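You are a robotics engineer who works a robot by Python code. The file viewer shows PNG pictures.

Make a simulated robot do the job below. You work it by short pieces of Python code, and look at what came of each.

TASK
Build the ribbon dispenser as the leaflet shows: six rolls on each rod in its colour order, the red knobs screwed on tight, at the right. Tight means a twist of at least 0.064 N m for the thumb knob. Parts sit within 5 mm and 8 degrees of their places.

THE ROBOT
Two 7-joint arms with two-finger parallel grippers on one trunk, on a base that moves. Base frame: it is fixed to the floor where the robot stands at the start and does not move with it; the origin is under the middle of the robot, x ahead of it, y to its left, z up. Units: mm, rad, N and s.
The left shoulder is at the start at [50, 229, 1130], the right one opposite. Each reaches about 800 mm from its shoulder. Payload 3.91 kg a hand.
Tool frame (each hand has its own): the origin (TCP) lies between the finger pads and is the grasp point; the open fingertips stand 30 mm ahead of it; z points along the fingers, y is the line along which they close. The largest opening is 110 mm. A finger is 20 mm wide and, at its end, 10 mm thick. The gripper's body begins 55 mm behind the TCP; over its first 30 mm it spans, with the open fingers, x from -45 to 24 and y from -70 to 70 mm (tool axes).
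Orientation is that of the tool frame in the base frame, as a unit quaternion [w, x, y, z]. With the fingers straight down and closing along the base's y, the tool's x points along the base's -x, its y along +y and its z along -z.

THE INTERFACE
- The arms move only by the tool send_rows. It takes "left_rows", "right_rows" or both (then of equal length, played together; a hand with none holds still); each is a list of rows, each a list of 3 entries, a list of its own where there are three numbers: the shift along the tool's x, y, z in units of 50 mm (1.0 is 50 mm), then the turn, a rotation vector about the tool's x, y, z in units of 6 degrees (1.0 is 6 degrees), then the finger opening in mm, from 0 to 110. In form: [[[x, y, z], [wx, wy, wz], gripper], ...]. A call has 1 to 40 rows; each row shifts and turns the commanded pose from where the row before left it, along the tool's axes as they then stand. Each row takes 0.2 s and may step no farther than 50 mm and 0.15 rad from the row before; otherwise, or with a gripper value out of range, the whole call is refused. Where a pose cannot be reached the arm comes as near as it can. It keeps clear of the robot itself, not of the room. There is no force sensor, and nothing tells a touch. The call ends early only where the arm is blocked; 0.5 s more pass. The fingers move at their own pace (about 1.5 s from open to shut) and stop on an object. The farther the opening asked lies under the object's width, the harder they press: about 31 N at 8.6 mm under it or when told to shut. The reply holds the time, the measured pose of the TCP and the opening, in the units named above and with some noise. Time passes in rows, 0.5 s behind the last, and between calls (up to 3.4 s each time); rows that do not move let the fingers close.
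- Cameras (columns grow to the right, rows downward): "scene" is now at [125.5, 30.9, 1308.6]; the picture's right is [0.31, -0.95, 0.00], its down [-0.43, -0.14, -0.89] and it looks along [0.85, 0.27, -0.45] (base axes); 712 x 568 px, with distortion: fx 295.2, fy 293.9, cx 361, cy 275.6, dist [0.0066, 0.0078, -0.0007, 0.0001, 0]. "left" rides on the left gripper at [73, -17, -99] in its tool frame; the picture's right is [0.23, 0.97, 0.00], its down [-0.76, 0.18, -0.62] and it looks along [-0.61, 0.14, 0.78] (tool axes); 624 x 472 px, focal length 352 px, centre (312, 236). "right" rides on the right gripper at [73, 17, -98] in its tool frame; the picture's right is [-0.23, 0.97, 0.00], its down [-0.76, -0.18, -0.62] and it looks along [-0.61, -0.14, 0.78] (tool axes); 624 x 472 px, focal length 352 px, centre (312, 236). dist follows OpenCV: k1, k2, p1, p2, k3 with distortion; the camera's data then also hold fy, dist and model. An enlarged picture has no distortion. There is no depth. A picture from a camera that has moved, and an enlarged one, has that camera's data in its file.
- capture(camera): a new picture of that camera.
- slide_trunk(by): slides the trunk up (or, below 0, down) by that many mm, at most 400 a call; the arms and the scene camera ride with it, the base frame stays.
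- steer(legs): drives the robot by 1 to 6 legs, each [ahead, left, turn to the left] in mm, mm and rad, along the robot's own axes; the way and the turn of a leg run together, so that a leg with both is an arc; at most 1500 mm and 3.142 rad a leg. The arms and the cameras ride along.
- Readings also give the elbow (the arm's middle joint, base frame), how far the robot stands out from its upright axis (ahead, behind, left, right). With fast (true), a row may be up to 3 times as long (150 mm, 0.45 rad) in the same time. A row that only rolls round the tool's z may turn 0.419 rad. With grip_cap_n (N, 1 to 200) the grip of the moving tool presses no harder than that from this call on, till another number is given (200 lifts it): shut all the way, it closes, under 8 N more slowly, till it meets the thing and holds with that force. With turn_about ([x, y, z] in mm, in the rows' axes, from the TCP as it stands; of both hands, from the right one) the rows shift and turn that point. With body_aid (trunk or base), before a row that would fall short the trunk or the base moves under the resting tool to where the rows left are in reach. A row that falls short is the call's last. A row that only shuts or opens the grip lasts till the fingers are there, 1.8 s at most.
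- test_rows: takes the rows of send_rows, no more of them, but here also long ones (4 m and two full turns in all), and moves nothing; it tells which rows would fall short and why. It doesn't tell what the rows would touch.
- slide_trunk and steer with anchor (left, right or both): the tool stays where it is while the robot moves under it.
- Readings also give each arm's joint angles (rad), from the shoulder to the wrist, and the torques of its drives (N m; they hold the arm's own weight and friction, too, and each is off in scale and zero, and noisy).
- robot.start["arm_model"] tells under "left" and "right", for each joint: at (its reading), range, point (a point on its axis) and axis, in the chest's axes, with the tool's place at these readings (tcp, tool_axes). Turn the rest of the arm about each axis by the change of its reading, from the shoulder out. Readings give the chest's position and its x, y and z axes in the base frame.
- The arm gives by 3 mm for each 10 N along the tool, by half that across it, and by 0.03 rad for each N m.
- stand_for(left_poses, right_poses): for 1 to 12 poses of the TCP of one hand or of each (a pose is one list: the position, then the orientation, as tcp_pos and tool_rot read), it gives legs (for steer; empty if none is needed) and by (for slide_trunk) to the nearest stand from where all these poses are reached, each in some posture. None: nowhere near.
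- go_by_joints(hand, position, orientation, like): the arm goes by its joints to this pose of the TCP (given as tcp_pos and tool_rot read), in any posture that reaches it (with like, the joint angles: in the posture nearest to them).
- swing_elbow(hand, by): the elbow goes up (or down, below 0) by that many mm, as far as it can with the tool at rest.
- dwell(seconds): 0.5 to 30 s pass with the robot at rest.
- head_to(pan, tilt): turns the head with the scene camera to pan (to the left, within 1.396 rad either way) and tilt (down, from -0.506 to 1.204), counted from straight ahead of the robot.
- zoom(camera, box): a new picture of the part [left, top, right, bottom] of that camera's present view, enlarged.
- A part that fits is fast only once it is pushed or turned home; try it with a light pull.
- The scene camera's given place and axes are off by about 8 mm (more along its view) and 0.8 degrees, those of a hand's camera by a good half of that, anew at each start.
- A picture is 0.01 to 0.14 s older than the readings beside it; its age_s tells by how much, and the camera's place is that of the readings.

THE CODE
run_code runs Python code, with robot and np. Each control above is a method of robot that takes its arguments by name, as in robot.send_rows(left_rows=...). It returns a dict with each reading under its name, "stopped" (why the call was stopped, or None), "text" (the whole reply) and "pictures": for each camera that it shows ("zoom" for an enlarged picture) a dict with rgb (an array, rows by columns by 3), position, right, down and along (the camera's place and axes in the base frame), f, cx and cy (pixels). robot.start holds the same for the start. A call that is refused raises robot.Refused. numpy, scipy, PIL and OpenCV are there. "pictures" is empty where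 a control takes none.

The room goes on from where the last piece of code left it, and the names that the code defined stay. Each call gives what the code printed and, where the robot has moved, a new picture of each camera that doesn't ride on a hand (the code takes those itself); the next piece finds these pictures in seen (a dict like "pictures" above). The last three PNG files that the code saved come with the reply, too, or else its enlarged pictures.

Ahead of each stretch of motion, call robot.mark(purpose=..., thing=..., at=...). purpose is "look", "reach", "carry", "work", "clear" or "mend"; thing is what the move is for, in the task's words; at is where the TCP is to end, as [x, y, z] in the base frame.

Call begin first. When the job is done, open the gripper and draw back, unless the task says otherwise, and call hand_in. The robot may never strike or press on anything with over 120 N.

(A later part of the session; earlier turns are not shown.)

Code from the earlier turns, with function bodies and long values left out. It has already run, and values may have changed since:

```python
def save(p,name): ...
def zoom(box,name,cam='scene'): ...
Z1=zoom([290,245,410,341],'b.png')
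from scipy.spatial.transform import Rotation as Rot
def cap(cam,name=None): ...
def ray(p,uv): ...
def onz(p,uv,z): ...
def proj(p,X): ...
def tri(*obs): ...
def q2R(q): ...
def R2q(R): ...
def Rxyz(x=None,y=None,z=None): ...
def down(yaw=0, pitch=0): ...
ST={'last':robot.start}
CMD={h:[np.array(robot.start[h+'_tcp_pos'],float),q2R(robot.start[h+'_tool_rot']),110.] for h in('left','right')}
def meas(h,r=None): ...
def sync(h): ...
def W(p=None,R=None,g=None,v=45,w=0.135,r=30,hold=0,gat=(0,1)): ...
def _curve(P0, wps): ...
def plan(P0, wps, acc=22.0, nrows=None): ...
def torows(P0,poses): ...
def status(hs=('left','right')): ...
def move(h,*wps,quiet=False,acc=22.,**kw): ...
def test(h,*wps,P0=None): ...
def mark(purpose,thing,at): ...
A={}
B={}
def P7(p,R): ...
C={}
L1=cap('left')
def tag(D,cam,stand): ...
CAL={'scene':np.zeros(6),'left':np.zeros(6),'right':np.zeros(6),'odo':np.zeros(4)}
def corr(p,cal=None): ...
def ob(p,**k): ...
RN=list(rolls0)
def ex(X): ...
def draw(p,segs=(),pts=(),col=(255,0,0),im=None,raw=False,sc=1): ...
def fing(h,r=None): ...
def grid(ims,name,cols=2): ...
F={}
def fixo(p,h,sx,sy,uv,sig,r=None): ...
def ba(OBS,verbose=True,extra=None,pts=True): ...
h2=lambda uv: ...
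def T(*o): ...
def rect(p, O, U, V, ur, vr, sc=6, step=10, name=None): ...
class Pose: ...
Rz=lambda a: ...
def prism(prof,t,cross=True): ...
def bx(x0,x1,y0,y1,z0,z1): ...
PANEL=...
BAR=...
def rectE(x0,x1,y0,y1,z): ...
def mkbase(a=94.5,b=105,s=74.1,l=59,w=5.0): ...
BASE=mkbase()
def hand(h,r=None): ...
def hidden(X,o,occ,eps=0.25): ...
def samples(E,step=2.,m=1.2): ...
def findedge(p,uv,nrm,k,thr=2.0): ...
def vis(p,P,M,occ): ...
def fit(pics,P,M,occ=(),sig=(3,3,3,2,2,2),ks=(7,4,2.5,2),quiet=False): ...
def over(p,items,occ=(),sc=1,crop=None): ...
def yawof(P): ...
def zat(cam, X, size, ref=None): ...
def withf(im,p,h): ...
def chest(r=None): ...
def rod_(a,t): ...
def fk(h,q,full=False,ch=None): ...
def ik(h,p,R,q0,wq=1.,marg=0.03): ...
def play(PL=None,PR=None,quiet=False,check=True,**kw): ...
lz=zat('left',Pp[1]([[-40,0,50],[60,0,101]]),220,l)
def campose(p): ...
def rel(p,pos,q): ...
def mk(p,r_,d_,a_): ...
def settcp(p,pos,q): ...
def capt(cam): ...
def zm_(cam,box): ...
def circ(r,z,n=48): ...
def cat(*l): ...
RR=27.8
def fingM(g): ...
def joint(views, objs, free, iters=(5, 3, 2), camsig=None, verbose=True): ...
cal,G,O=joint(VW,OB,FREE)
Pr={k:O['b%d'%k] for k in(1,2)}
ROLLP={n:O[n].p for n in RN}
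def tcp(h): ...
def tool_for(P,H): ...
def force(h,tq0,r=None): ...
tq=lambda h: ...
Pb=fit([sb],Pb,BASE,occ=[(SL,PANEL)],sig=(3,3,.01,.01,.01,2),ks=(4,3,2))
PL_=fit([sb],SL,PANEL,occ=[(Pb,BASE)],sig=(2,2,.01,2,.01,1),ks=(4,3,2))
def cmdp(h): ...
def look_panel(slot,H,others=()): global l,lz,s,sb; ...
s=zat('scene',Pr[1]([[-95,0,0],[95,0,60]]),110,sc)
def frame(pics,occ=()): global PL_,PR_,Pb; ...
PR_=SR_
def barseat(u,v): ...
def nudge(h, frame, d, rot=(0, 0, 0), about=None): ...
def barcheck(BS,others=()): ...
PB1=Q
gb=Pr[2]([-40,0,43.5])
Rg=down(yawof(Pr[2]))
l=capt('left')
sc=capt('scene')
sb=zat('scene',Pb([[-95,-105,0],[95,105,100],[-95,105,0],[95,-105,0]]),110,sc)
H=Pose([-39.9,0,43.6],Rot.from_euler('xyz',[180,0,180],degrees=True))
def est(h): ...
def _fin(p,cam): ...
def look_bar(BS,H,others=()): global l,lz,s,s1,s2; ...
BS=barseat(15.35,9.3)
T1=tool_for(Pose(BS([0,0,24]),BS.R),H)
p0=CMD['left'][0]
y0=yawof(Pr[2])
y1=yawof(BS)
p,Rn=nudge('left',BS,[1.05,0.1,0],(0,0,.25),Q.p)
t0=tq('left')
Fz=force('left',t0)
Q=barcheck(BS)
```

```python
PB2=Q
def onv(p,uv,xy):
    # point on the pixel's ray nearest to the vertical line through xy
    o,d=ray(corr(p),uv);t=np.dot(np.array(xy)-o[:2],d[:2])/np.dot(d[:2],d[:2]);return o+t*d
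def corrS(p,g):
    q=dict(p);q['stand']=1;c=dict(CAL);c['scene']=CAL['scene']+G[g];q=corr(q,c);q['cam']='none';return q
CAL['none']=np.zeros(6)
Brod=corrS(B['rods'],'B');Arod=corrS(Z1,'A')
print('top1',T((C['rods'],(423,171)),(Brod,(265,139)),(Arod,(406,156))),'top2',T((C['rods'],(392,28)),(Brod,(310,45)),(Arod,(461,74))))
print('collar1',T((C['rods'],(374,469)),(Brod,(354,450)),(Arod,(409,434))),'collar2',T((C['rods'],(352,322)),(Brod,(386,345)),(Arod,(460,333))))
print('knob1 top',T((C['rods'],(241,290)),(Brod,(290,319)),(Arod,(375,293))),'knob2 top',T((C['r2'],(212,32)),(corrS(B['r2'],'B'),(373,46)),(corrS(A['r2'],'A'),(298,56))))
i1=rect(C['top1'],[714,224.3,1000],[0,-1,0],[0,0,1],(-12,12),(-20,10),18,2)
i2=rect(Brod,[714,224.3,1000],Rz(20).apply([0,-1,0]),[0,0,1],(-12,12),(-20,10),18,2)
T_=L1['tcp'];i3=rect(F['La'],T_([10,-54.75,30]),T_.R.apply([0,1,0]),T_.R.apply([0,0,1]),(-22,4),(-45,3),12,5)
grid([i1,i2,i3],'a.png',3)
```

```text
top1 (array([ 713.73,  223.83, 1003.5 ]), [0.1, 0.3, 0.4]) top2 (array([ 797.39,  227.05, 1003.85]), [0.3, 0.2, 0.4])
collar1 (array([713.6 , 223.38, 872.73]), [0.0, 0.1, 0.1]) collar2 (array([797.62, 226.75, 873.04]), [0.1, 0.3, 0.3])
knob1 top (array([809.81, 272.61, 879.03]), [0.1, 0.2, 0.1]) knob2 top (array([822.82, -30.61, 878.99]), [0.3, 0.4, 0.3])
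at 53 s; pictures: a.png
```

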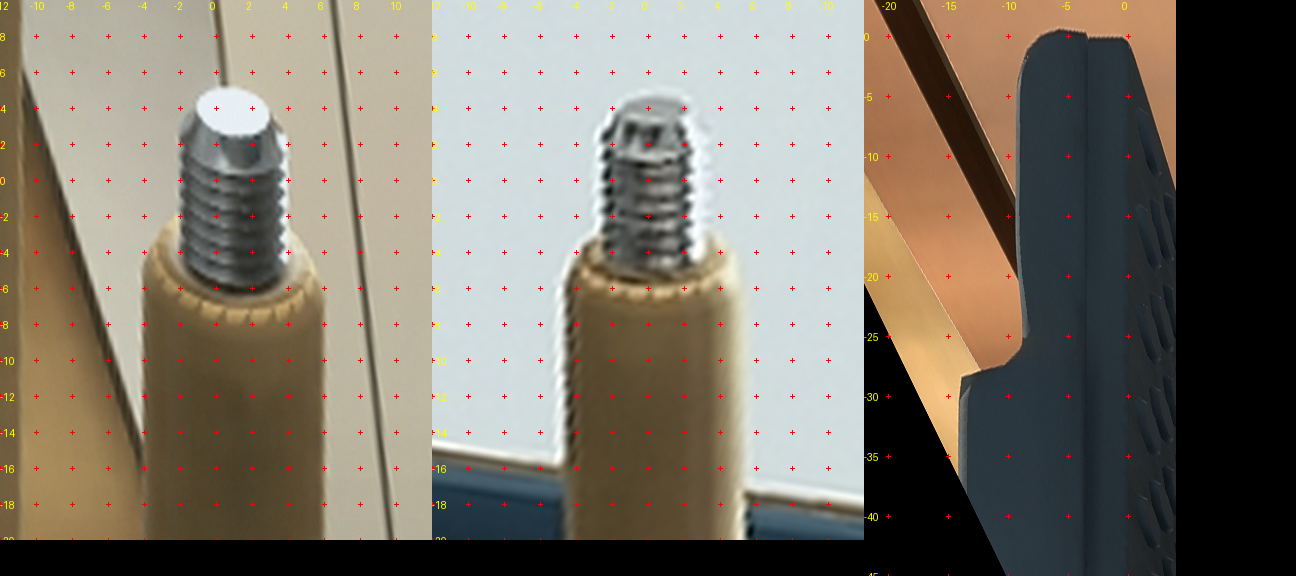

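```python
ROD={1:np.array([713.7,223.6]),2:np.array([797.5,226.9])};ZM=855.6;ZC=872.9;ZT=1003.7;TH=20.1
KN={1:np.array([809.8,272.6]),2:np.array([822.8,-30.6])}
ORD={1:['red','orange','yellow','green','blue','purple'],2:['white1','pink','teal','brown','black','white2']}
PIT=40.;CEN=np.array([4.6,0,23.6])   # roll's middle in the tool frame
def boxpts(x0,x1,y0,y1,z0,z1,d=2.5):
    g=np.meshgrid(*[np.linspace(a,b,max(2,int((b-a)/d)+1)) for a,b in((x0,x1),(y0,y1),(z0,z1))],indexing='ij')
    X=np.stack([a.ravel() for a in g],1);k=(X[:,0]==x0)|(X[:,0]==x1)|(X[:,1]==y0)|(X[:,1]==y1)|(X[:,2]==z0)|(X[:,2]==z1);return X[k]
def handpts(g,h='right'):
    o=[]
    for s_ in(-1,1):
        o+=[boxpts(-10,10,*sorted([s_*g/2,s_*(g/2+10)]),3,30),boxpts(-10,10,*sorted([s_*g/2,s_*(g/2+15)]),-55,3)]
    c=1 if h=='right' else -1
    o+=[boxpts(-45,24,-70,70,-85,-55,5),boxpts(-48,30,-74,74,-120,-85,5),boxpts(62,112,*sorted([c*-3,c*45]),-142,-95,5),boxpts(-50,50,-50,50,-240,-120,8)]
    return np.vstack(o)
def cyl_d(X,c,r,z0,z1):
    a=np.hypot(X[:,0]-c[0],X[:,1]-c[1])-r;b=np.maximum(z0-X[:,2],X[:,2]-z1)
    return np.where((a<0)&(b<0),np.maximum(a,b),np.hypot(np.maximum(a,0),np.maximum(b,0))).min()
def rolltool(c,yaw,pit=PIT):
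    R=down(yaw,pit);return Pose(np.array(c)-R.apply(CEN),R)
def clear(X,left,rods,knobs):
    d={n:cyl_d(X,ROLLP[n],RR,ZM,876) for n in left}
    for k in(1,2): d['hold%d'%k]=cyl_d(X,ROD[k],22,ZM,873)
    for k,r_ in rods.items(): d['rod%d'%k]=cyl_d(X,ROD[k],r_,ZM,ZT)
    for k in knobs: d['kn%d'%k]=cyl_d(X,KN[k],13,ZM,880)
    n=min(d,key=d.get);return d[n],n
HP=handpts(65);left=list(RN)
for k in(1,2):
    for n in ORD[k]:
        left.remove(n);o=[]
        for yaw in range(-50,71,10):
            T_=rolltool([*ROLLP[n][:2],865.7],yaw)
            X=np.vstack([T_(HP)+[0,0,dz] for dz in(0,20,60)])
            o.append(clear(X,left,{1:28,2:5} if k==1 else {2:28},[1,2] if k==1 else [2]))
        print(n.ljust(7),' '.join('%d:%.0f'%(y,d) for y,(d,_) in zip(range(-50,71,10),o)))
T_=rolltool([*ROD[1],ZC+10.1],25);print('rod clearance',cyl_d(T_(HP),ROD[1],5,ZM,ZT),'lowest',T_(HP)[:,2].min()-ZC)
qR=np.array(ST['last']['right_joint angles'])
for nm,c,yaw in(('red',[*ROLLP['red'][:2],866],35),('rod top',[*ROD[1],1035],30),('rod low',[*ROD[1],883],30),('orange',[*ROLLP['orange'][:2],866],40),('yellow',[*ROLLP['yellow'][:2],866],50),('green',[*ROLLP['green'][:2],866],35)):
    T_=rolltool(c,yaw);q,e=ik('right',T_.p,T_.R,qR);print(nm,q,round(e,1),fk('right',q,True)[2][[3,5]].round())
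```

```text
red     -50:11 -40:5 -30:2 -20:1 -10:2 0:3 10:2 20:1 30:2 40:3 50:9 60:14 70:12
orange  -50:-26 -40:-26 -30:-27 -20:-27 -10:-26 0:-26 10:-22 20:-13 30:-9 40:0 50:12 60:12 70:12
yellow  -50:12 -40:6 -30:-2 -20:-6 -10:-8 0:-8 10:-7 20:-8 30:-6 40:-4 50:-0 60:4 70:4
green   -50:11 -40:5 -30:2 -20:1 -10:2 0:3 10:3 20:1 30:2 40:6 50:12 60:19 70:23
blue    -50:11 -40:5 -30:2 -20:1 -10:1 0:2 10:3 20:1 30:1 40:2 50:3 60:9 70:7
purple  -50:21 -40:21 -30:22 -20:24 -10:30 0:36 10:34 20:28 30:22 40:19 50:17 60:18 70:18
white1  -50:-5 -40:-3 -30:2 -20:9 -10:14 0:18 10:24 20:29 30:27 40:21 50:15 60:9 70:2
pink    -50:3 -40:9 -30:9 -20:12 -10:12 0:12 10:26 20:21 30:16 40:11 50:5 60:2 70:1
teal    -50:25 -40:16 -30:16 -20:18 -10:23 0:33 10:37 20:37 30:40 40:42 50:45 60:48 70:48
brown   -50:19 -40:24 -30:18 -20:15 -10:15 0:20 10:12 20:12 30:12 40:12 50:30 60:29 70:28
black   -50:79 -40:79 -30:76 -20:75 -10:75 0:74 10:71 20:59 30:50 40:45 50:45 60:49 70:31
white2  -50:152 -40:162 -30:175 -20:185 -10:188 0:189 10:191 20:184 30:178 40:174 50:171 60:169 70:170
rod clearance 7.52730174266064 lowest 1.7262624717312747
red [ 1.3   1.51 -1.73  2.42 -2.31  0.68 -2.53] 0.0 [[ 311. -237. 1119.]
 [ 484.   -6. 1033.]]
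rod top [ 1.6   0.77 -1.37  2.06 -1.95  1.27 -2.31] 0.0 [[ 508. -124. 1144.]
 [ 598.  157. 1202.]]
rod low [ 1.29  0.78 -1.52  2.04 -2.36  1.06 -2.21] 0.0 [[ 498. -126. 1067.]
 [ 598.  157. 1050.]]
orange [ 1.28  0.94 -1.51  1.83 -2.    0.77 -2.81] 0.0 [[ 465. -162. 1075.]
 [ 658.   64. 1033.]]
yellow [ 1.16  1.07 -1.57  2.43 -2.4   0.91 -2.44] 0.0 [[ 427. -187. 1066.]
 [ 494.  104. 1033.]]
green [-0.23  2.14 -0.62  2.13 -2.4  -0.18 -2.33] 0.0 [[ 326. -196. 1281.]
 [ 490. -154. 1033.]]
at 53 s; pictures: none, as the robot has not moved
```

```python
def chain(h,poses,n=4,P0=None):
    a=P0 or CMD[h];ps=[]
    for T_ in poses:
        for t in np.linspace(0,1,n+1)[1:]: ps.append([a[0]+(T_.p-a[0])*t,a[1]*Rot.from_rotvec((a[1].inv()*T_.R).as_rotvec()*t),a[2]])
        a=ps[-1]
    return ps
def tchain(h,poses,n=4):
    try: r=robot.test_rows(**{h+'_rows':torows(CMD[h],chain(h,poses,n))});return r['text']
    except robot.Refused as e: return str(e)
def simchain(h,poses,n=8,q=None):
    q=np.array(ST['last'][h+'_joint angles']) if q is None else q
    for i,p in enumerate(chain(h,poses,n)):
        q,e=ik(h,p[0],p[1],q,wq=3)
        if i%n==n-1: print('   ',q,round(e,1),fk(h,q,True)[2][3].round())
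low=Pb([59.3-89.5+1,0,41.3]);up=Pb([125.4-89.5+1,0,87.2]);print(low,up)
c1=np.array([*ROD[1],935.]);c2=np.array([*ROD[2],935.])
def at(c,R,zc=24): return Pose(np.array(c)-R.apply([0,0,zc]),R)
park=Pose(CMD['left'][0]+[0,0,90],CMD['left'][1])
for nm,Rg_,Rf in(('cam down',down(-55,60),down(-83,-30)),('cam down70',down(-55,70),down(-83,-20))):
    ch=[park,at(c1,Rg_,110),at(c1,Rg_),at(c1+[0,0,50],Rg_),at(low+[0,0,90],Rf),at(low,Rf)]
    print(nm,tchain('left',ch));simchain('left',ch)
Rg_=down(130,-90);Rf=down(97,0)
ch=[park,Pose([600,560,1030],down(30,0)),Pose([600,450,1010],down(110,-20)),at(c1,Rg_,110),at(c1,Rg_),at(c1+[0,0,50],Rg_),at(low+[0,0,90],Rf),at(low,Rf)]
print('cam up',tchain('left',ch));simchain('left',ch)
```

```text
[690.93 604.63 896.5 ] [756.53 612.65 942.4 ]
cam down every row is in reach
    [ 1.7   1.12 -1.57  1.8   1.65 -1.67 -0.79] 0.0 [ 394.  804. 1152.]
    [ 1.23  0.71 -1.36  2.13  0.84 -0.74  0.59] 0.0 [ 480.  723. 1054.]
    [ 1.18  0.47 -1.41  1.86  0.74 -0.69  0.57] 0.0 [ 512.  660. 1026.]
    [ 1.28  0.47 -1.37  1.89  0.85 -0.76  0.57] 0.0 [ 521.  661. 1055.]
    [ 1.76  0.68 -1.72  1.59  1.42 -1.98 -0.64] 0.0 [ 495.  715. 1177.]
    [ 1.61  0.67 -1.78  1.59  1.32 -1.82 -0.58] 0.0 [ 501.  713. 1138.]
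cam down70 every row is in reach
    [ 1.7   1.12 -1.57  1.8   1.65 -1.67 -0.79] 0.0 [ 394.  804. 1152.]
    [ 0.95  0.75 -1.22  2.16  0.62 -0.59  0.56] 0.1 [444. 732. 999.]
    [ 0.96  0.49 -1.27  1.87  0.56 -0.56  0.53] 0.0 [483. 664. 976.]
    [ 1.07  0.49 -1.24  1.93  0.66 -0.65  0.54] 0.0 [ 497.  666. 1002.]
    [ 1.67  0.77 -1.54  1.61  1.43 -1.94 -0.68] 0.0 [ 481.  736. 1158.]
    [ 1.52  0.77 -1.61  1.62  1.33 -1.78 -0.64] 0.0 [ 481.  737. 1121.]
cam up left hand would fall short: row 14, 15, 16, 17, 18, 19 (row 14: joint 3, 7 at its end (1 is at the shoulder); short by 36.0 mm and 0.262 rad; another posture of the arm reaches the last pose; with body_aid the robot looks for a place from which the rows are in reach)
    [ 1.7   1.12 -1.57  1.8   1.65 -1.67 -0.79] 0.0 [ 394.  804. 1152.]
    [ 1.82  1.04 -1.58  2.01  1.78 -1.7   1.48] 0.0 [ 412.  790. 1176.]
    [ 2.19  0.88 -2.1   2.13  1.95 -1.01  2.97] 0.2 [ 421.  761. 1248.]
    [ 1.44  0.65 -2.16  2.08  2.14  0.83  2.3 ] 0.0 [ 499.  711. 1089.]
    [ 1.43  0.41 -2.07  1.82  2.25  0.77  2.33] 0.0 [ 535.  646. 1084.]
    [ 1.56  0.44 -2.05  1.92  2.4   0.75  2.27] 0.0 [ 536.  653. 1120.]
    [ 2.35  0.69 -2.54  1.61  2.17 -1.22  2.18] 0.0 [ 431.  723. 1294.]
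    [ 2.16  0.7  -2.54  1.63  2.04 -1.04  2.24] 0.0 [ 457.  727. 1254.]
at 53 s; pictures: scene
```

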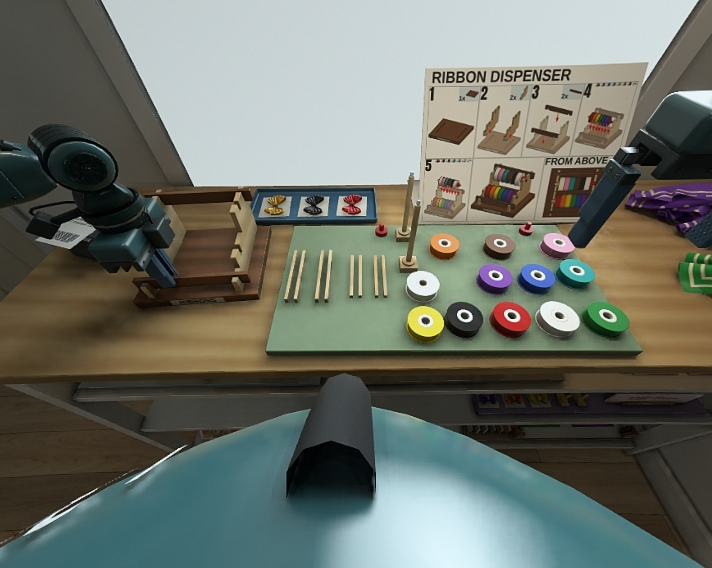

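```python
p=CMD['left'][0]+[0,0,3.5]
mark('clear','bar',[600,570,1030])
move('left',W(p,g=20,v=5,hold=1,gat=(.3,1)),W(p+[0,0,70],v=30,r=35),W([600,570,1030],down(-68,20),72))
def cenfor(pit): return np.array([10-7.6*np.sin(np.radians(pit)),0,30-7.6*np.cos(np.radians(pit))])
def rolltool(c,yaw,pit):
    R=down(yaw,pit);return Pose(np.array(c)-R.apply(cenfor(pit)),R)
left=list(RN)
for k in(1,2):
    for i,n in enumerate(ORD[k]):
        left.remove(n);o=[];pit=40 if i<2 else 24
        for yaw in range(-70,81,10):
            T_=rolltool([*ROLLP[n][:2],865.7],yaw,pit)
            X=np.vstack([T_(HP)+[0,0,dz] for dz in(0,20,60)])
            o.append(clear(X,left,{1:28,2:5} if k==1 else {2:28},[1,2] if k==1 else [2]))
        T_=rolltool([*ROD[k],ZC+10.1+TH*i],25,pit)
        print(n.ljust(7),' '.join('%d:%.0f'%(y,d) for y,(d,_) in zip(range(-70,81,10),o)),'| rod',round(cyl_d(T_(HP),ROD[k],3,ZM,ZT),1))
GR={'red':(55,40),'orange':(52,40),'yellow':(-55,24),'green':(55,24),'blue':(60,24),'purple':(20,24)}
ch=[]
for i,n in enumerate(ORD[1]):
    y,pt=GR[n];c=ROLLP[n][:2];yr=30 if y>0 else -10
    ch+=[rolltool([*c,930],y,pt),rolltool([*c,866],y,pt),rolltool([*ROD[1],1035],yr,pt),rolltool([*ROD[1],883+20*i],yr,pt),rolltool([*ROD[1],1035],yr,pt)]
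print(tchain('right',ch[:10],3));print(tchain('right',ch[10:20],3));print(tchain('right',ch[20:],3));simchain('right',ch,4)
```

```text
left t 55.5 pos [ 600.1  569.  1031.2] err [ 0.1 -1.   1.2] roterr [ 0.3  -0.22 -0.1 ] open 72.3 | q [1.698, 1.269, -1.452, 2.072, 1.85, -1.44, -0.398] elb [353.1, 824.6, 1146.6] tq [7.86, -0.73, 5.34, -0.48, 0.14, 0.45, -0.12]
red     -70:12 -60:13 -50:12 -40:6 -30:3 -20:1 -10:2 0:3 10:3 20:1 30:2 40:3 50:9 60:14 70:12 80:13 | rod 9.5
orange  -70:-27 -60:-26 -50:-26 -40:-26 -30:-27 -20:-27 -10:-26 0:-26 10:-22 20:-13 30:-9 40:0 50:12 60:12 70:12 80:12 | rod 9.5
yellow  -70:3 -60:5 -50:9 -40:3 -30:-4 -20:-9 -10:-10 0:-8 10:-7 20:-7 30:-4 40:-1 50:5 60:3 70:4 80:6 | rod 3.4
green   -70:22 -60:22 -50:20 -40:13 -30:8 -20:5 -10:3 0:3 10:3 20:0 30:0 40:3 50:9 60:16 70:22 80:23 | rod 21.7
blue    -70:11 -60:14 -50:18 -40:11 -30:5 -20:1 -10:-0 0:2 10:3 20:0 30:0 40:3 50:9 60:16 70:12 80:11 | rod 29.5
purple  -70:11 -60:18 -50:23 -40:35 -30:37 -20:39 -10:43 0:39 10:32 20:25 30:20 40:17 50:16 60:18 70:18 80:15 | rod 29.5
white1  -70:-4 -60:-5 -50:-5 -40:-3 -30:2 -20:9 -10:14 0:19 10:25 20:30 30:27 40:21 50:15 60:9 70:2 80:-3 | rod 9.5
pink    -70:1 -60:2 -50:4 -40:10 -30:9 -20:12 -10:12 0:12 10:26 20:21 30:17 40:11 50:5 60:3 70:1 80:2 | rod 9.5
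teal    -70:59 -60:59 -50:56 -40:55 -30:55 -20:55 -10:55 0:59 10:54 20:49 30:46 40:44 50:45 60:47 70:47 80:46 | rod 3.4
brown   -70:22 -60:48 -50:53 -40:61 -30:57 -20:50 -10:43 0:38 10:36 20:36 30:35 40:35 50:33 60:34 70:37 80:41 | rod 21.7
black   -70:76 -60:77 -50:78 -40:77 -30:74 -20:74 -10:73 0:73 10:72 20:69 30:65 40:65 50:68 60:74 70:60 80:55 | rod 29.5
white2  -70:136 -60:159 -50:162 -40:167 -30:176 -20:182 -10:183 0:185 10:188 20:181 30:176 40:172 50:169 60:164 70:163 80:160 | rod 29.5
right hand would fall short: row 3, 4, 5, 6, 18, 19, 20, 21 (row 3: joint 7 at its end (1 is at the shoulder); short by 31.0 mm and 0.262 rad; another posture of the arm reaches the last pose; with body_aid the robot looks for a place from which the rows are in reach)
right hand would fall short: row 18, 19, 20, 21, 22 (row 18: joint 7 at its end (1 is at the shoulder); short by 96.0 mm and 0.314 rad; another posture of the arm reaches the last pose; with body_aid the robot looks for a place from which the rows are in reach)
right hand would fall short: row 2, 3, 4, 5, 6, 7 (row 2: joint 7 at its end (1 is at the shoulder); short by 10.0 mm and 0.07 rad; another posture of the arm reaches the last pose; with body_aid the robot looks for a place from which the rows are in reach)
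    [ 2.33  1.44 -2.54  2.43 -1.82  0.7  -2.97] 38.8 [ 327. -234. 1157.]
    [ 2.07  1.41 -2.54  2.34 -2.01  0.5  -2.97] 26.8 [ 341. -231. 1148.]
    [ 2.22  0.7  -2.09  2.06 -1.76  0.82 -2.15] 0.0 [ 478. -109. 1275.]
    [ 1.83  0.67 -2.16  2.05 -2.36  0.75 -1.82] 0.0 [ 522. -100. 1187.]
    [ 2.18  0.72 -2.04  2.06 -1.77  0.85 -2.16] 0.0 [ 481. -113. 1266.]
    [ 1.97  0.87 -2.22  1.87 -1.57  0.48 -2.97] 23.6 [ 476. -150. 1204.]
    [ 1.95  0.75 -2.44  1.8  -1.57  0.24 -2.97] 15.5 [ 499. -125. 1205.]
    [ 2.35  0.63 -2.25  2.06 -1.71  0.69 -2.12] 0.0 [ 467.  -93. 1307.]
    [ 1.98  0.62 -2.27  2.07 -2.3   0.68 -1.75] 0.0 [ 519.  -89. 1225.]
    [ 2.3   0.66 -2.19  2.06 -1.73  0.74 -2.13] 0.0 [ 471. -100. 1295.]
    [ 2.19  0.22 -2.18  2.12 -1.42  1.29 -0.47] 0.0 [ 525.   28. 1302.]
    [ 2.06  0.14 -2.28  2.09 -1.57  1.21 -0.35] 0.0 [ 549.   50. 1265.]
    [ 2.24  0.39 -2.07  1.78 -1.43  1.22 -1.65] 0.0 [ 508.  -25. 1306.]
    [ 2.06  0.35 -2.2   1.83 -1.67  1.06 -1.45] 0.0 [ 539.  -11. 1261.]
    [ 2.23  0.4  -2.06  1.78 -1.44  1.23 -1.65] 0.0 [ 508.  -26. 1305.]
    [ 2.42  1.45 -2.54  2.32 -1.78  1.1  -2.97] 119.2 [ 323. -234. 1159.]
    [ 2.14  1.43 -2.54  2.24 -1.99  0.87 -2.97] 107.5 [ 334. -233. 1149.]
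    [ 2.29  0.52 -2.16  1.83 -1.26  0.93 -2.48] 0.0 [ 488.  -63. 1307.]
    [ 2.16  0.48 -2.28  1.88 -1.49  0.75 -2.31] 0.0 [ 515.  -50. 1278.]
    [ 2.29  0.52 -2.15  1.83 -1.27  0.94 -2.48] 0.0 [ 489.  -63. 1306.]
    [ 2.3   1.09 -2.54  2.15 -1.7   0.76 -2.97] 97.0 [ 402. -195. 1223.]
    [ 2.1   1.08 -2.54  2.07 -1.84  0.63 -2.97] 83.6 [ 421. -192. 1198.]
    [ 2.25  0.55 -2.1   1.83 -1.31  0.98 -2.47] 0.0 [ 493.  -68. 1296.]
    [ 2.14  0.52 -2.19  1.88 -1.48  0.84 -2.34] 0.0 [ 512.  -62. 1273.]
    [ 2.25  0.55 -2.1   1.83 -1.31  0.98 -2.46] 0.0 [ 493.  -69. 1296.]
    [ 2.24  0.98 -2.39  2.11 -1.69  0.87 -2.35] 0.0 [ 430. -175. 1235.]
    [ 2.07  0.94 -2.43  2.08 -1.9   0.75 -2.22] 0.0 [ 452. -167. 1212.]
    [ 2.22  0.56 -2.06  1.83 -1.33  1.01 -2.46] 0.0 [ 496.  -72. 1289.]
    [ 2.14  0.55 -2.13  1.87 -1.46  0.91 -2.37] 0.0 [ 509.  -69. 1272.]
    [ 2.22  0.56 -2.06  1.83 -1.34  1.01 -2.46] 0.0 [ 496.  -72. 1289.]
at 56 s; pictures: scene
```

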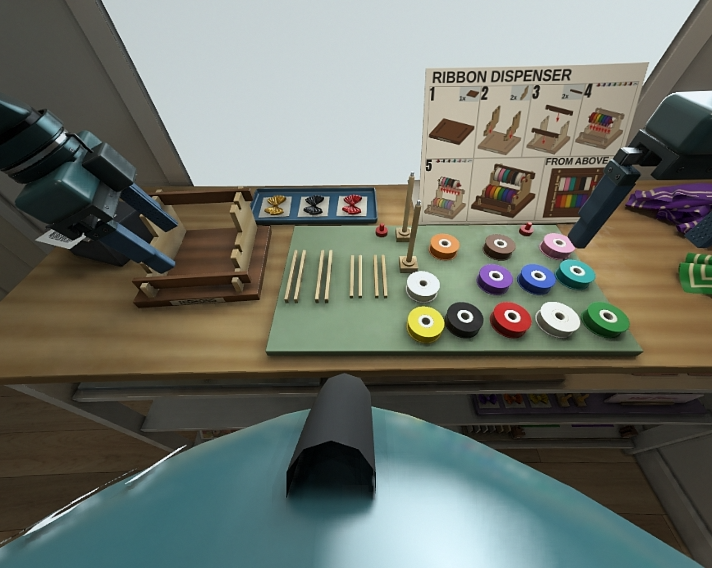

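```python
for yaw in (20,25,30,35,40):
    T_=rolltool([*ROLLP['orange'][:2],865.7],yaw,40);X=np.vstack([T_(HP)+[0,0,dz] for dz in(0,20,60,100)])
    print(yaw,clear(X,[n for n in RN if n not in('red','orange')],{1:5,2:5},[1,2]),cyl_d(X,ROD[1],28,ZM,894).round(1))
GR={'red':(-47,40),'orange':(32,40),'yellow':(-50,24),'green':(-45,24),'blue':(-48,24),'purple':(-10,24)}
ch=[]
for i,n in enumerate(ORD[1]):
    y,pt=GR[n];c=ROLLP[n][:2];yr=10
    ch+=[rolltool([*c,930],y,pt),rolltool([*c,866],y,pt),rolltool([*ROD[1],1035],yr,pt),rolltool([*ROD[1],883+20*i],yr,pt),rolltool([*ROD[1],1035],yr,pt)]
print(tchain('right',ch[:10],3));print(tchain('right',ch[10:20],3));print(tchain('right',ch[20:],3))
qn=np.array([1.7,.7,-1.5,1.8,-1.5,1.5,-1.5])
for i,T_ in enumerate(ch):
    if i%5 in(1,2):
        q,e=ik('right',T_.p,T_.R,qn);print(ORD[1][i//5],q,round(e,1),fk('right',q,True)[2][3].round())
```

```text
20 (np.float64(9.809792651993167), 'rod1') 9.4
25 (np.float64(11.23377642821659), 'rod1') 10.7
30 (np.float64(13.782671338977664), 'rod1') 11.4
35 (np.float64(18.1410220822613), 'rod1') 11.8
40 (np.float64(21.304778820838663), 'purple') 12.9
every row is in reach
every row is in reach
every row is in reach
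red [ 1.48  0.77 -1.89  2.35 -2.32  1.9  -0.69] 0.0 [ 509. -124. 1105.]
red [ 1.82  0.66 -1.6   2.07 -2.02  1.39 -1.81] 0.0 [ 524.  -95. 1195.]
orange [ 1.48  0.92 -1.79  1.88 -2.16  0.72 -2.43] 0.0 [ 479. -157. 1111.]
orange [ 1.82  0.66 -1.6   2.07 -2.02  1.39 -1.81] 0.0 [ 524.  -95. 1195.]
yellow [ 1.53  0.41 -1.78  2.12 -1.92  1.77 -0.52] 0.0 [ 563.  -26. 1117.]
yellow [ 1.82  0.57 -1.55  1.83 -1.71  1.48 -2.02] 0.0 [ 536.  -73. 1199.]
green [ 1.48  1.44 -1.74  2.26 -2.17  1.43 -1.42] 0.0 [ 338. -232. 1124.]
green [ 1.82  0.57 -1.55  1.83 -1.71  1.48 -2.02] 0.0 [ 536.  -73. 1199.]
blue [ 1.54  1.03 -1.76  1.99 -2.08  1.5  -1.24] 0.0 [ 454. -179. 1123.]
blue [ 1.82  0.57 -1.55  1.83 -1.71  1.48 -2.02] 0.0 [ 536.  -73. 1199.]
purple [ 1.53  1.   -1.77  2.1  -2.13  1.3  -1.72] 0.0 [ 461. -173. 1122.]
purple [ 1.82  0.57 -1.55  1.83 -1.71  1.48 -2.02] 0.0 [ 536.  -73. 1199.]
at 56 s; pictures: scene
```

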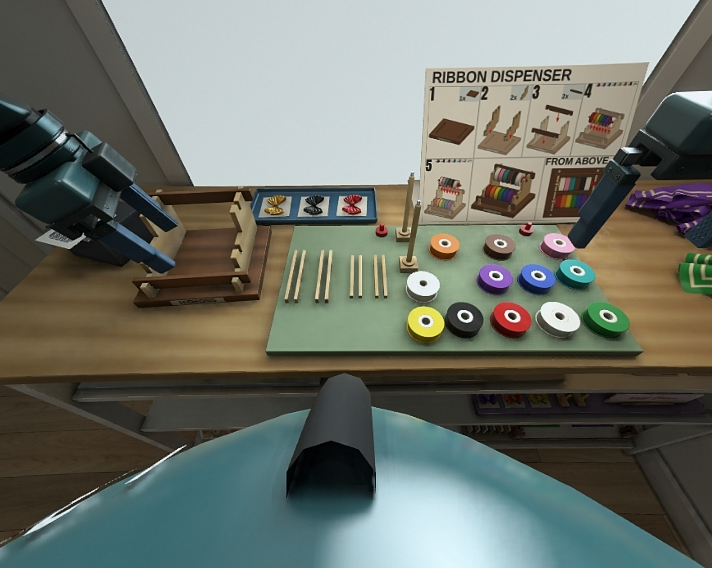

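```python
_hidden=hidden
def hidden(X,o,occ,eps=0.25):
    Hd=_hidden(X,o,occ,eps)
    for P,M in occ:
        for r_,z0,z1 in M.get('C',[]):
            Pi=P.inv();x=Pi(X);d=Pi(o)-x;a=(d[:,:2]**2).sum(1)+1e-9;b=(x[:,:2]*d[:,:2]).sum(1);c=(x[:,:2]**2).sum(1)-(r_-eps)**2
            D=b*b-a*c;sq=np.sqrt(np.maximum(D,0));dz=np.where(np.abs(d[:,2])<1e-9,1e-9,d[:,2]);u0=(z0+eps-x[:,2])/dz;u1=(z1-eps-x[:,2])/dz
            lo=np.maximum(np.maximum((-b-sq)/a,np.minimum(u0,u1)),0);hi=np.minimum(np.minimum((-b+sq)/a,np.maximum(u0,u1)),1)
            Hd|=(D>0)&(hi>lo)
    return Hd
def sil(P,q,r_,z0,z1,step=2.):
    o=P.inv()(q['position']);a=np.arctan2(o[1],o[0]);b=np.arccos(min(r_/np.hypot(o[0],o[1]),1));z=np.arange(z0,z1,step)
    X=np.vstack([np.c_[np.full(len(z),r_*np.cos(a+s_*b)),np.full(len(z),r_*np.sin(a+s_*b)),z] for s_ in(-1,1)]);return X,np.tile([0,0,1.],(len(X),1))
ROLL=dict(S=lambda P,q:cat(circ(RR,0,90),circ(12,0,36),circ(RR,-TH,90)),B=[],C=[(RR,-1,0),(26.2,-TH,0),(RR,-TH,-TH+1)])
# rod: origin on the axis at the collar's top
RODM=dict(S=lambda P,q:cat(sil(P,q,5.03,3,121),sil(P,q,2.9,125,129,1),circ(12.3,0,30),circ(2.05,130.8,16)),B=[],C=[(5.03,0,123),(3,123,130.8),(12.3,-4,0)])
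RP={k:Pose([*ROD[k],ZC],Rz(0)) for k in(1,2)}
def rollpose(n): return Pose([*ROLLP[n][:2],875.8],Rz(0))
LEFT=list(RN)
def others(n): return [(rollpose(m),ROLL) for m in LEFT if m!=n and np.linalg.norm(ROLLP[m]-ROLLP[n])<130]
n='red';y,pt=GR[n];Tg=rolltool([*ROLLP[n][:2],866.3],y,pt)
mark('reach','red roll',Tg.p)
move('right',W(Tg.p+[0,0,75],Tg.R,66,r=40),W(Tg.p+[0,0,26],v=25,hold=1),grip_cap_n=12)
rr=capt('right');sc=capt('scene');s=zat('scene',[ROLLP[n]+[0,0,10]],90,sc)
Q=fit([rr],rollpose(n),ROLL,occ=others(n),sig=(3,3,3,.01,.01,.01),ks=(8,5,3,2));print(Tg.R.inv().apply(Q.p-rollpose(n).p))
Q2=fit([rr],rollpose(n),ROLL,occ=others(n),sig=(3,3,.01,.01,.01,.01),ks=(8,5,3,2))
def fingc(h): 
    e=est(h);g=meas(h)[2];return [e(np.array(x)) for s_ in(-1,1) for x in([[-10,s_*g/2,-30],[-10,s_*g/2,30],[10,s_*g/2,30],[10,s_*g/2,-30]],)]
withf=lambda im,p,h: draw(p,fingc(h),col=(0,255,0),im=im)
grid([withf(over(x,[(rollpose(n),ROLL)]+others(n)),x,'right') for x in(rr,s)],'a.png')
```

```text
right t 58.1 pos [586.   78.8 915.3] err [-0.1  -0.01  1.19] roterr [-0.25 -0.08 -0.  ] open 65.9 | q [1.726, 0.728, -2.039, 2.379, -2.161, 1.813, -0.618] elb [514.8, -115.3, 1159.1] tq [8.7, -1.3, 4.13, 0.32, -0.16, 0.39, 0.08]
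fit dx [ 0.69 -1.74  0.54 -0.   -0.   -0.  ] n [145] med 0.2 P[594.71  68.57 876.34] rpy[-0. -0. -0.]
[-1.68 -0.68  0.7 ]
fit dx [ 1.17 -2.44  0.   -0.   -0.    0.  ] n [139] med 0.39 P[595.19  67.87 875.8 ] rpy[-0. -0.  0.]
at 58 s; pictures: scene, a.png
```

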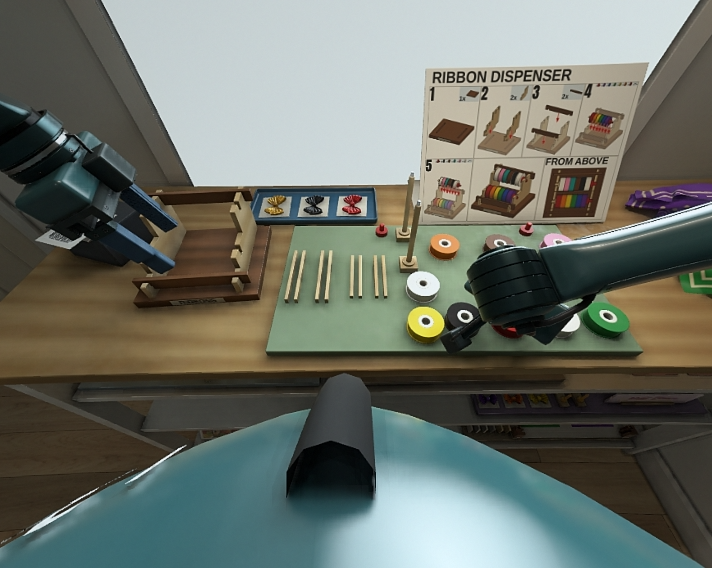

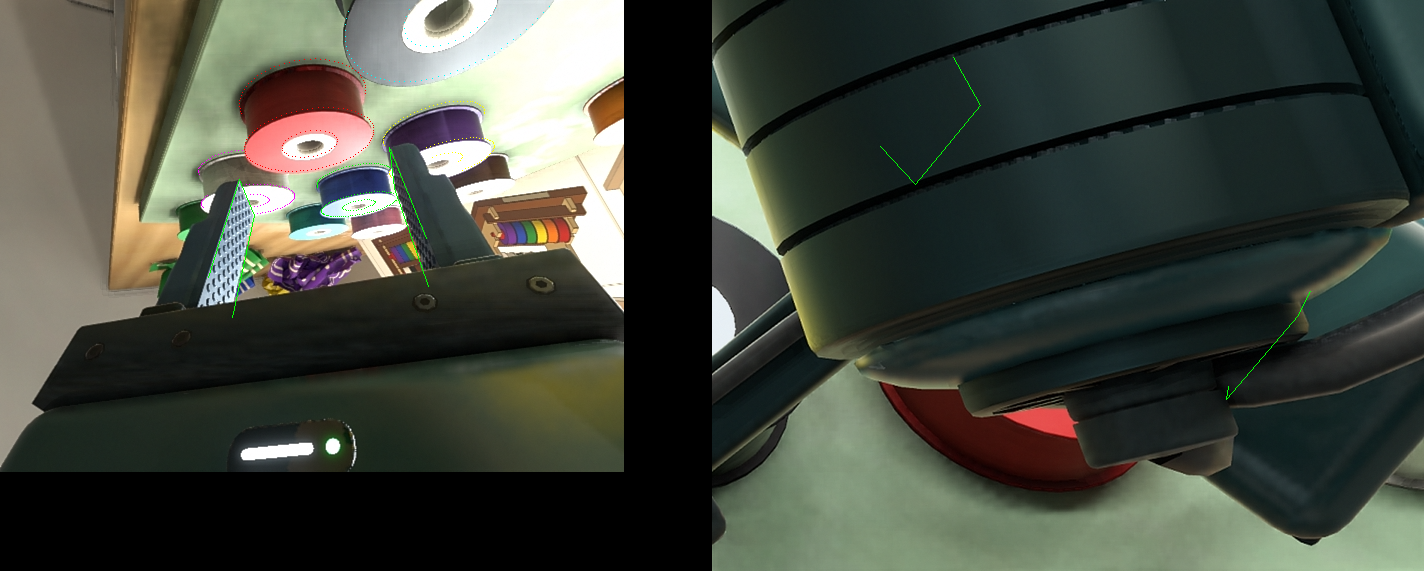

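```python
move('right',W(Tg.p+[.4,-1.0,0],v=15,hold=1),W(g=40,hold=1))
def inhand(pt,show=True):
    global rr,rz
    rr=capt('right');e=est('right');P=Pose(e(cenfor(pt))+[0,0,TH/2-.5],Rz(0))
    rz=zat('right',[P.p+[0,0,-10]],260,rr);rr['occ']=rz['occ']=[(e,fingM(meas('right')[2]))]
    Q=fit([rz],P,ROLL,sig=(3,3,3,2,2,.01),ks=(12,8,5,3,2));Hh=e.inv()*Q;print('in hand: mid',Hh([0,0,-TH/2]),'axis',Hh.R.apply([0,0,1]),'want',cenfor(pt),e.R.inv().apply([0,0,1]))
    if show: grid([over(x,[(Q,ROLL)]) for x in(rr,rz)],'a.png')
    return Hh
Hr=inhand(pt)
```

```text
right t 60.2 pos [586.6  77.3 889.8] err [ 0.1  -0.51  1.69] roterr [-0.2   0.06  0.03] open 52.7 | q [1.669, 0.716, -2.082, 2.347, -2.236, 1.785, -0.595] elb [517.6, -113.7, 1145.9] tq [9.6, -0.99, 3.58, 1.1, -0.2, 0.52, 0.17]
fit dx [ 1.25 -1.1  -0.57  0.06 -0.45  0.  ] n [79] med 0.29 P[595.68  68.04 875.64] rpy[ 0.06 -0.45 -0.  ]
in hand: mid [ 4.5   0.23 26.09] axis [-0.64 -0.01 -0.77] want [ 5.11  0.   24.18] [-0.64 -0.   -0.76]
at 60 s; pictures: scene, a.png
```

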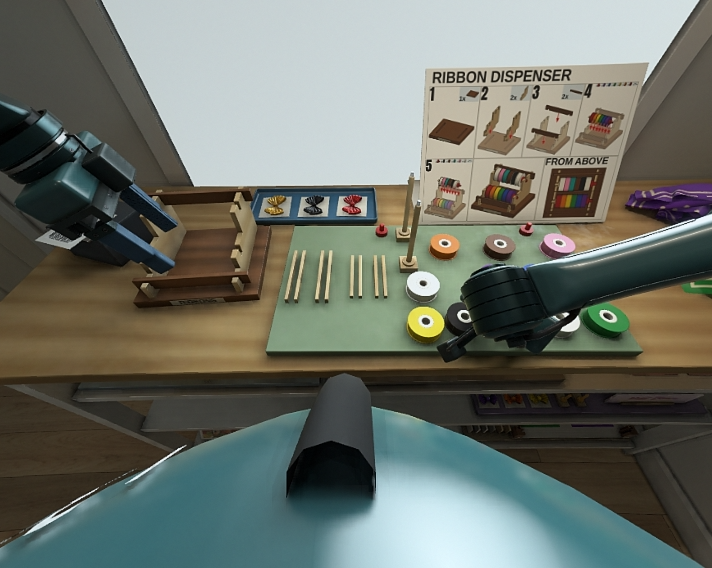

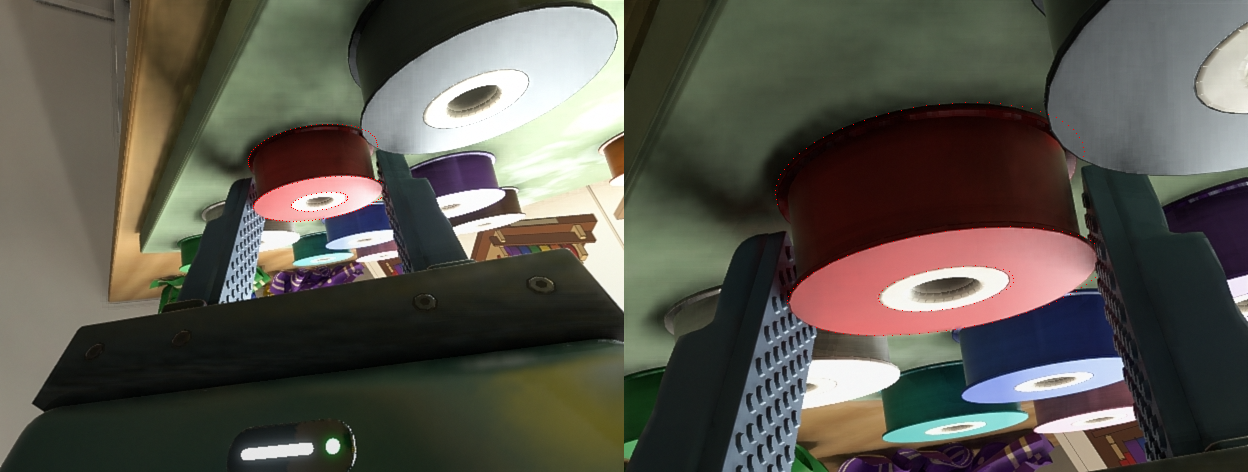

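```python
def tool_at(c,yaw,pt,mid): R=down(yaw,pt);return Pose(np.array(c)-R.apply(mid),R)
def carry_wps(k,y,yr,pt,mid):
    p0=CMD['right'][0];Th=tool_at([*ROD[k],ZT+TH/2+5],yr,pt,mid);d=p0[:2]-Th.p[:2];L=np.linalg.norm(d);d/=L
    return Th,[W(p0+[0,0,45],v=30,r=30),W([*(Th.p[:2]+d*min(70,L*.8)),Th.p[2]+14],down(y+(yr-y)*.8,pt),r=35),W(Th.p+[0,0,16],Th.R,r=13),W(Th.p,v=10,hold=1)]
mid=np.array([4.7,.1,25.3]);Th,w=carry_wps(1,y,20,pt,mid)
mark('carry','red roll',Th.p);move('right',*w)
def hover(k,pt,Hr,stack=0):
    global rr,rz,s,s2
    e=est('right');rr=capt('right');sc=capt('scene');P=e*Hr
    rz=zat('right',[P.p+[0,0,-30]],280,rr);rr['occ']=rz['occ']=[(e,fingM(meas('right')[2]))]
    s=zat('scene',[P.p+[0,0,-25]],70,sc);s['occ']=[(e,dict(B=fingM(meas('right')[2])['B']+hand('right')[1]['B'][:1]))]
    st=[(Pose([*ROD[k],ZC+TH*(i+1)],Rz(0)),ROLL) for i in range(stack)]
    Qh=fit([rz],P,ROLL,sig=(2,2,2,2,2,.01),ks=(8,5,3,2),quiet=True)
    Qs=fit([s],Qh,ROLL,sig=(3,3,.01,.3,.3,.01),ks=(8,5,3,2),quiet=True)
    top=Pose(RP[k]([0,0,125]),Rz(0));M=dict(S=lambda P,q:(lambda X,D:(X-[0,0,125],D))(*RODM['S'](P*Pose([0,0,-125],Rz(0)),q)),B=[],C=[(5.03,-125,-2),(3,-2,5.8)])
    Rh=fit([rz],top,M,occ=[(Qh,ROLL)]+st,sig=(2,2,.01,.2,.2,.01),ks=(12,6,3,2),quiet=True)
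    Rs=fit([s],top,M,occ=[(Qs,ROLL)]+st,sig=(2,2,.01,.2,.2,.01),ks=(8,5,3,2),quiet=True)
    A_=[];b_=[]
    for p_,Q_,R_ in((rz,Qh,Rh),(s,Qs,Rs)):
        v=R_.p-corr(p_)['position'];nn=np.array([-v[1],v[0]]);nn/=np.linalg.norm(nn);A_.append(nn);b_.append(nn@(Q_([0,0,-TH])-R_.p)[:2])
    off=np.linalg.solve(A_,b_)
    print('roll(hand)',Qh,'\nroll-rod hand',(Qh([0,0,-TH])-Rh.p)[:2],'scene',(Qs([0,0,-TH])-Rs.p)[:2],'lateral',np.round(b_,2),'=> off',off,'| rod h',Rh.p[:2],'s',Rs.p[:2])
    grid([over(rz,[(Qh,ROLL),(Rh,M)]),over(s,[(Qs,ROLL),(Rs,M)])],'a.png');return off,Qh,Qs,Rs
off,Qh,Qs,Rs=hover(1,pt,Hr)
```

```text
right t 63.1 pos [ 703.   217.4 1043.5] err [ 1.16 -1.78  2.35] roterr [0.25 0.01 0.19] open 52.0 | q [1.953, 0.723, -1.801, 2.087, -1.951, 1.121, -1.955] elb [501.5, -111.6, 1217.8] tq [10.65, -0.74, 5.41, -1.43, -0.35, -0.22, 0.16]
roll(hand) P[ 715.69  223.84 1028.3 ] rpy[ 0.32 -0.75 67.16] 
roll-rod hand [2.12 0.1 ] scene [1.82 0.59] lateral [-0.42  0.92] => off [3.11 0.35] | rod h [713.58 224.03] s [714.38 223.23]
at 63 s; pictures: scene, a.png
```

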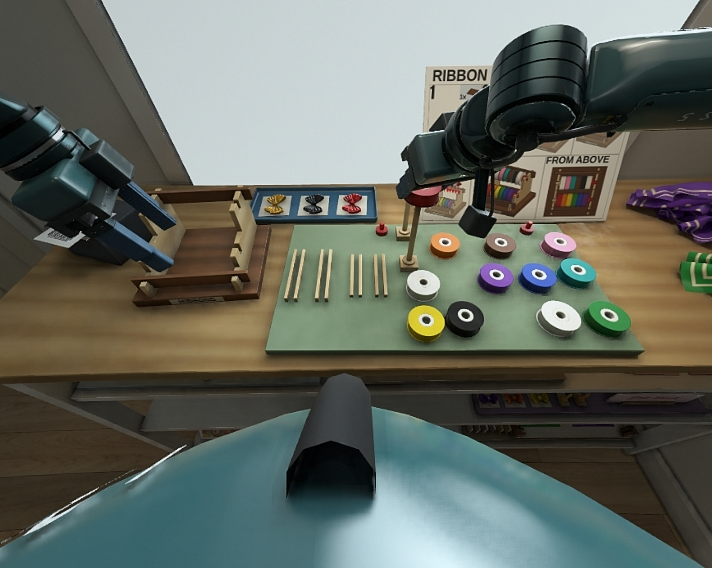

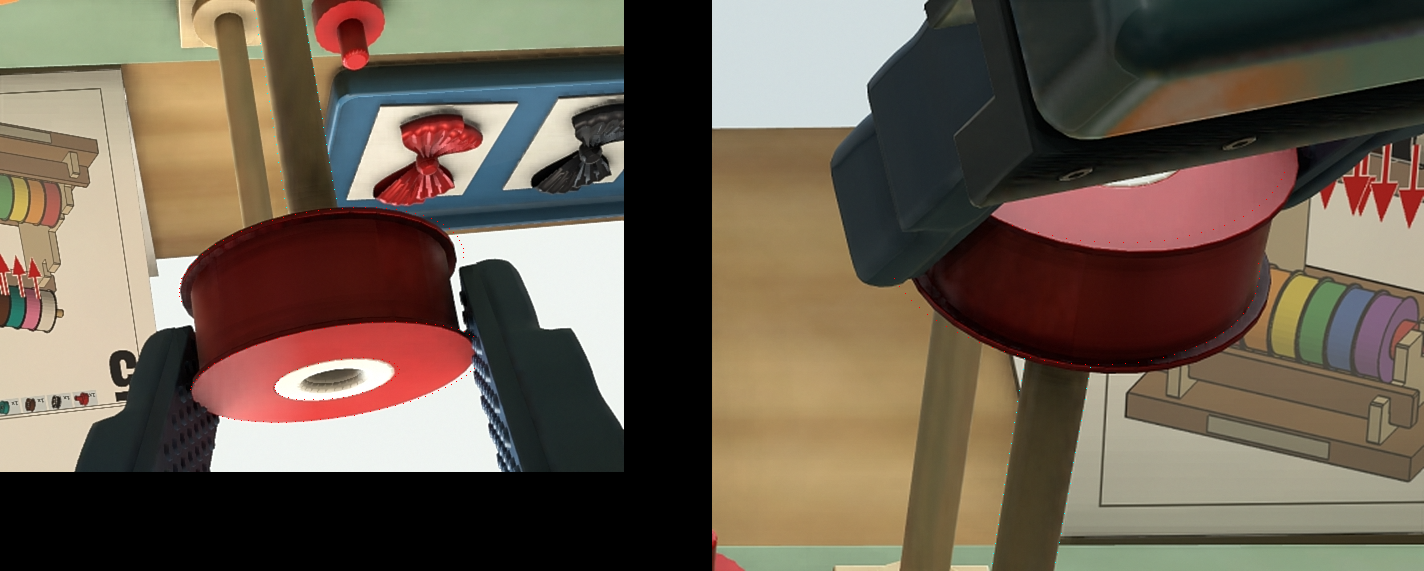

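```python
e=est('right');print(e,cmdp('right'),'given',rr['given'].p,rr['position'])
Qa=fit([rz],Qh,ROLL,sig=(5,5,5,8,8,.01),ks=(14,10,6,3,2));print(e.inv()(Qa([0,0,-TH/2])),Qa.R.apply([0,0,1]))
Qb=fit([s],Qa,ROLL,sig=(5,5,.01,8,8,.01),ks=(14,10,6,3,2));print(Qb.R.apply([0,0,1]))
grid([over(rz,[(Qa,ROLL)],sc=2),over(s,[(Qb,ROLL)],sc=2)],'a.png',1)
```

```text
P[ 702.07  218.82 1041.62] rpy[ 179.69   40.08 -160.01] P[ 701.84  219.18 1041.15] rpy[-180.   40. -160.] given [ 585.4  192.7 1072. ] [ 584.12  192.67 1070.59]
fit dx [ 2.19 -3.98 -1.47 -0.61 -0.3  -0.  ] n [116] med 0.16 P[ 720.21  224.33 1026.84] rpy[-0.29 -1.05 67.16]
[ 1.37 -1.09 31.29] [-0.01 -0.01  1.  ]
fit dx [-3.    0.25 -0.   -1.06 -3.72  0.  ] n [30] med 0.4 P[ 718.81  221.66 1026.78] rpy[-1.35 -4.77 67.22]
[-0.05 -0.07  1.  ]
at 63 s; pictures: none, as the robot has not moved
```

```python
grid([over(rz,[(Qa,ROLL)],sc=2),over(s,[(Qa,ROLL)],sc=2)],'a.png',1);grid([draw(rr)],'b.png',1)
```

```text
at 63 s; pictures: b.png
```

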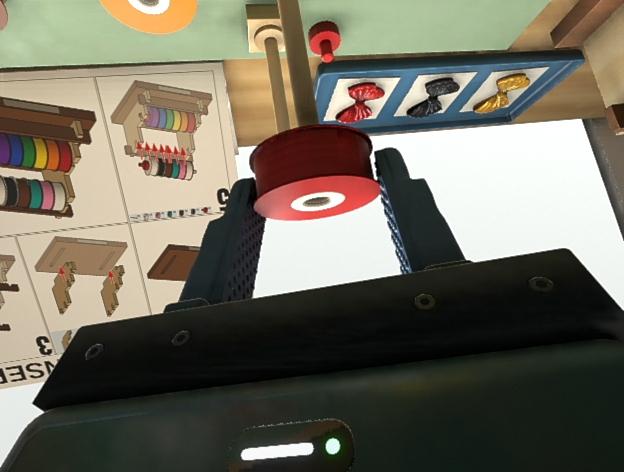

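```python
rz_old=rz
rr=capt('right');rz=zat('right',[Qa.p+[0,0,-15]],200,rr);rz['occ']=[(e,fingM(52))]
Qa2=fit([rz],Qa,ROLL,sig=(5,5,5,8,8,.01),ks=(10,6,3,2));print(e.inv()(Qa2([0,0,-TH/2])))
sc=capt('scene');s=zat('scene',[Qa.p+[0,0,-15]],60,sc);s['occ']=[(e,dict(B=fingM(52)['B']+hand('right')[1]['B'][:1]))]
grid([over(rz,[(Qa2,ROLL)],sc=2)],'a.png',1);grid([withf(over(s,[(Qa2,ROLL)]),s,'right')],'b.png',1)
```

```text
fit dx [ 0.03  0.04  0.06 -0.03  0.01  0.  ] n [116] med 0.15 P[ 720.18  224.37 1026.9 ] rpy[-0.31 -1.04 67.16]
[ 1.34 -1.05 31.23]
at 63 s; pictures: a.png, b.png
```

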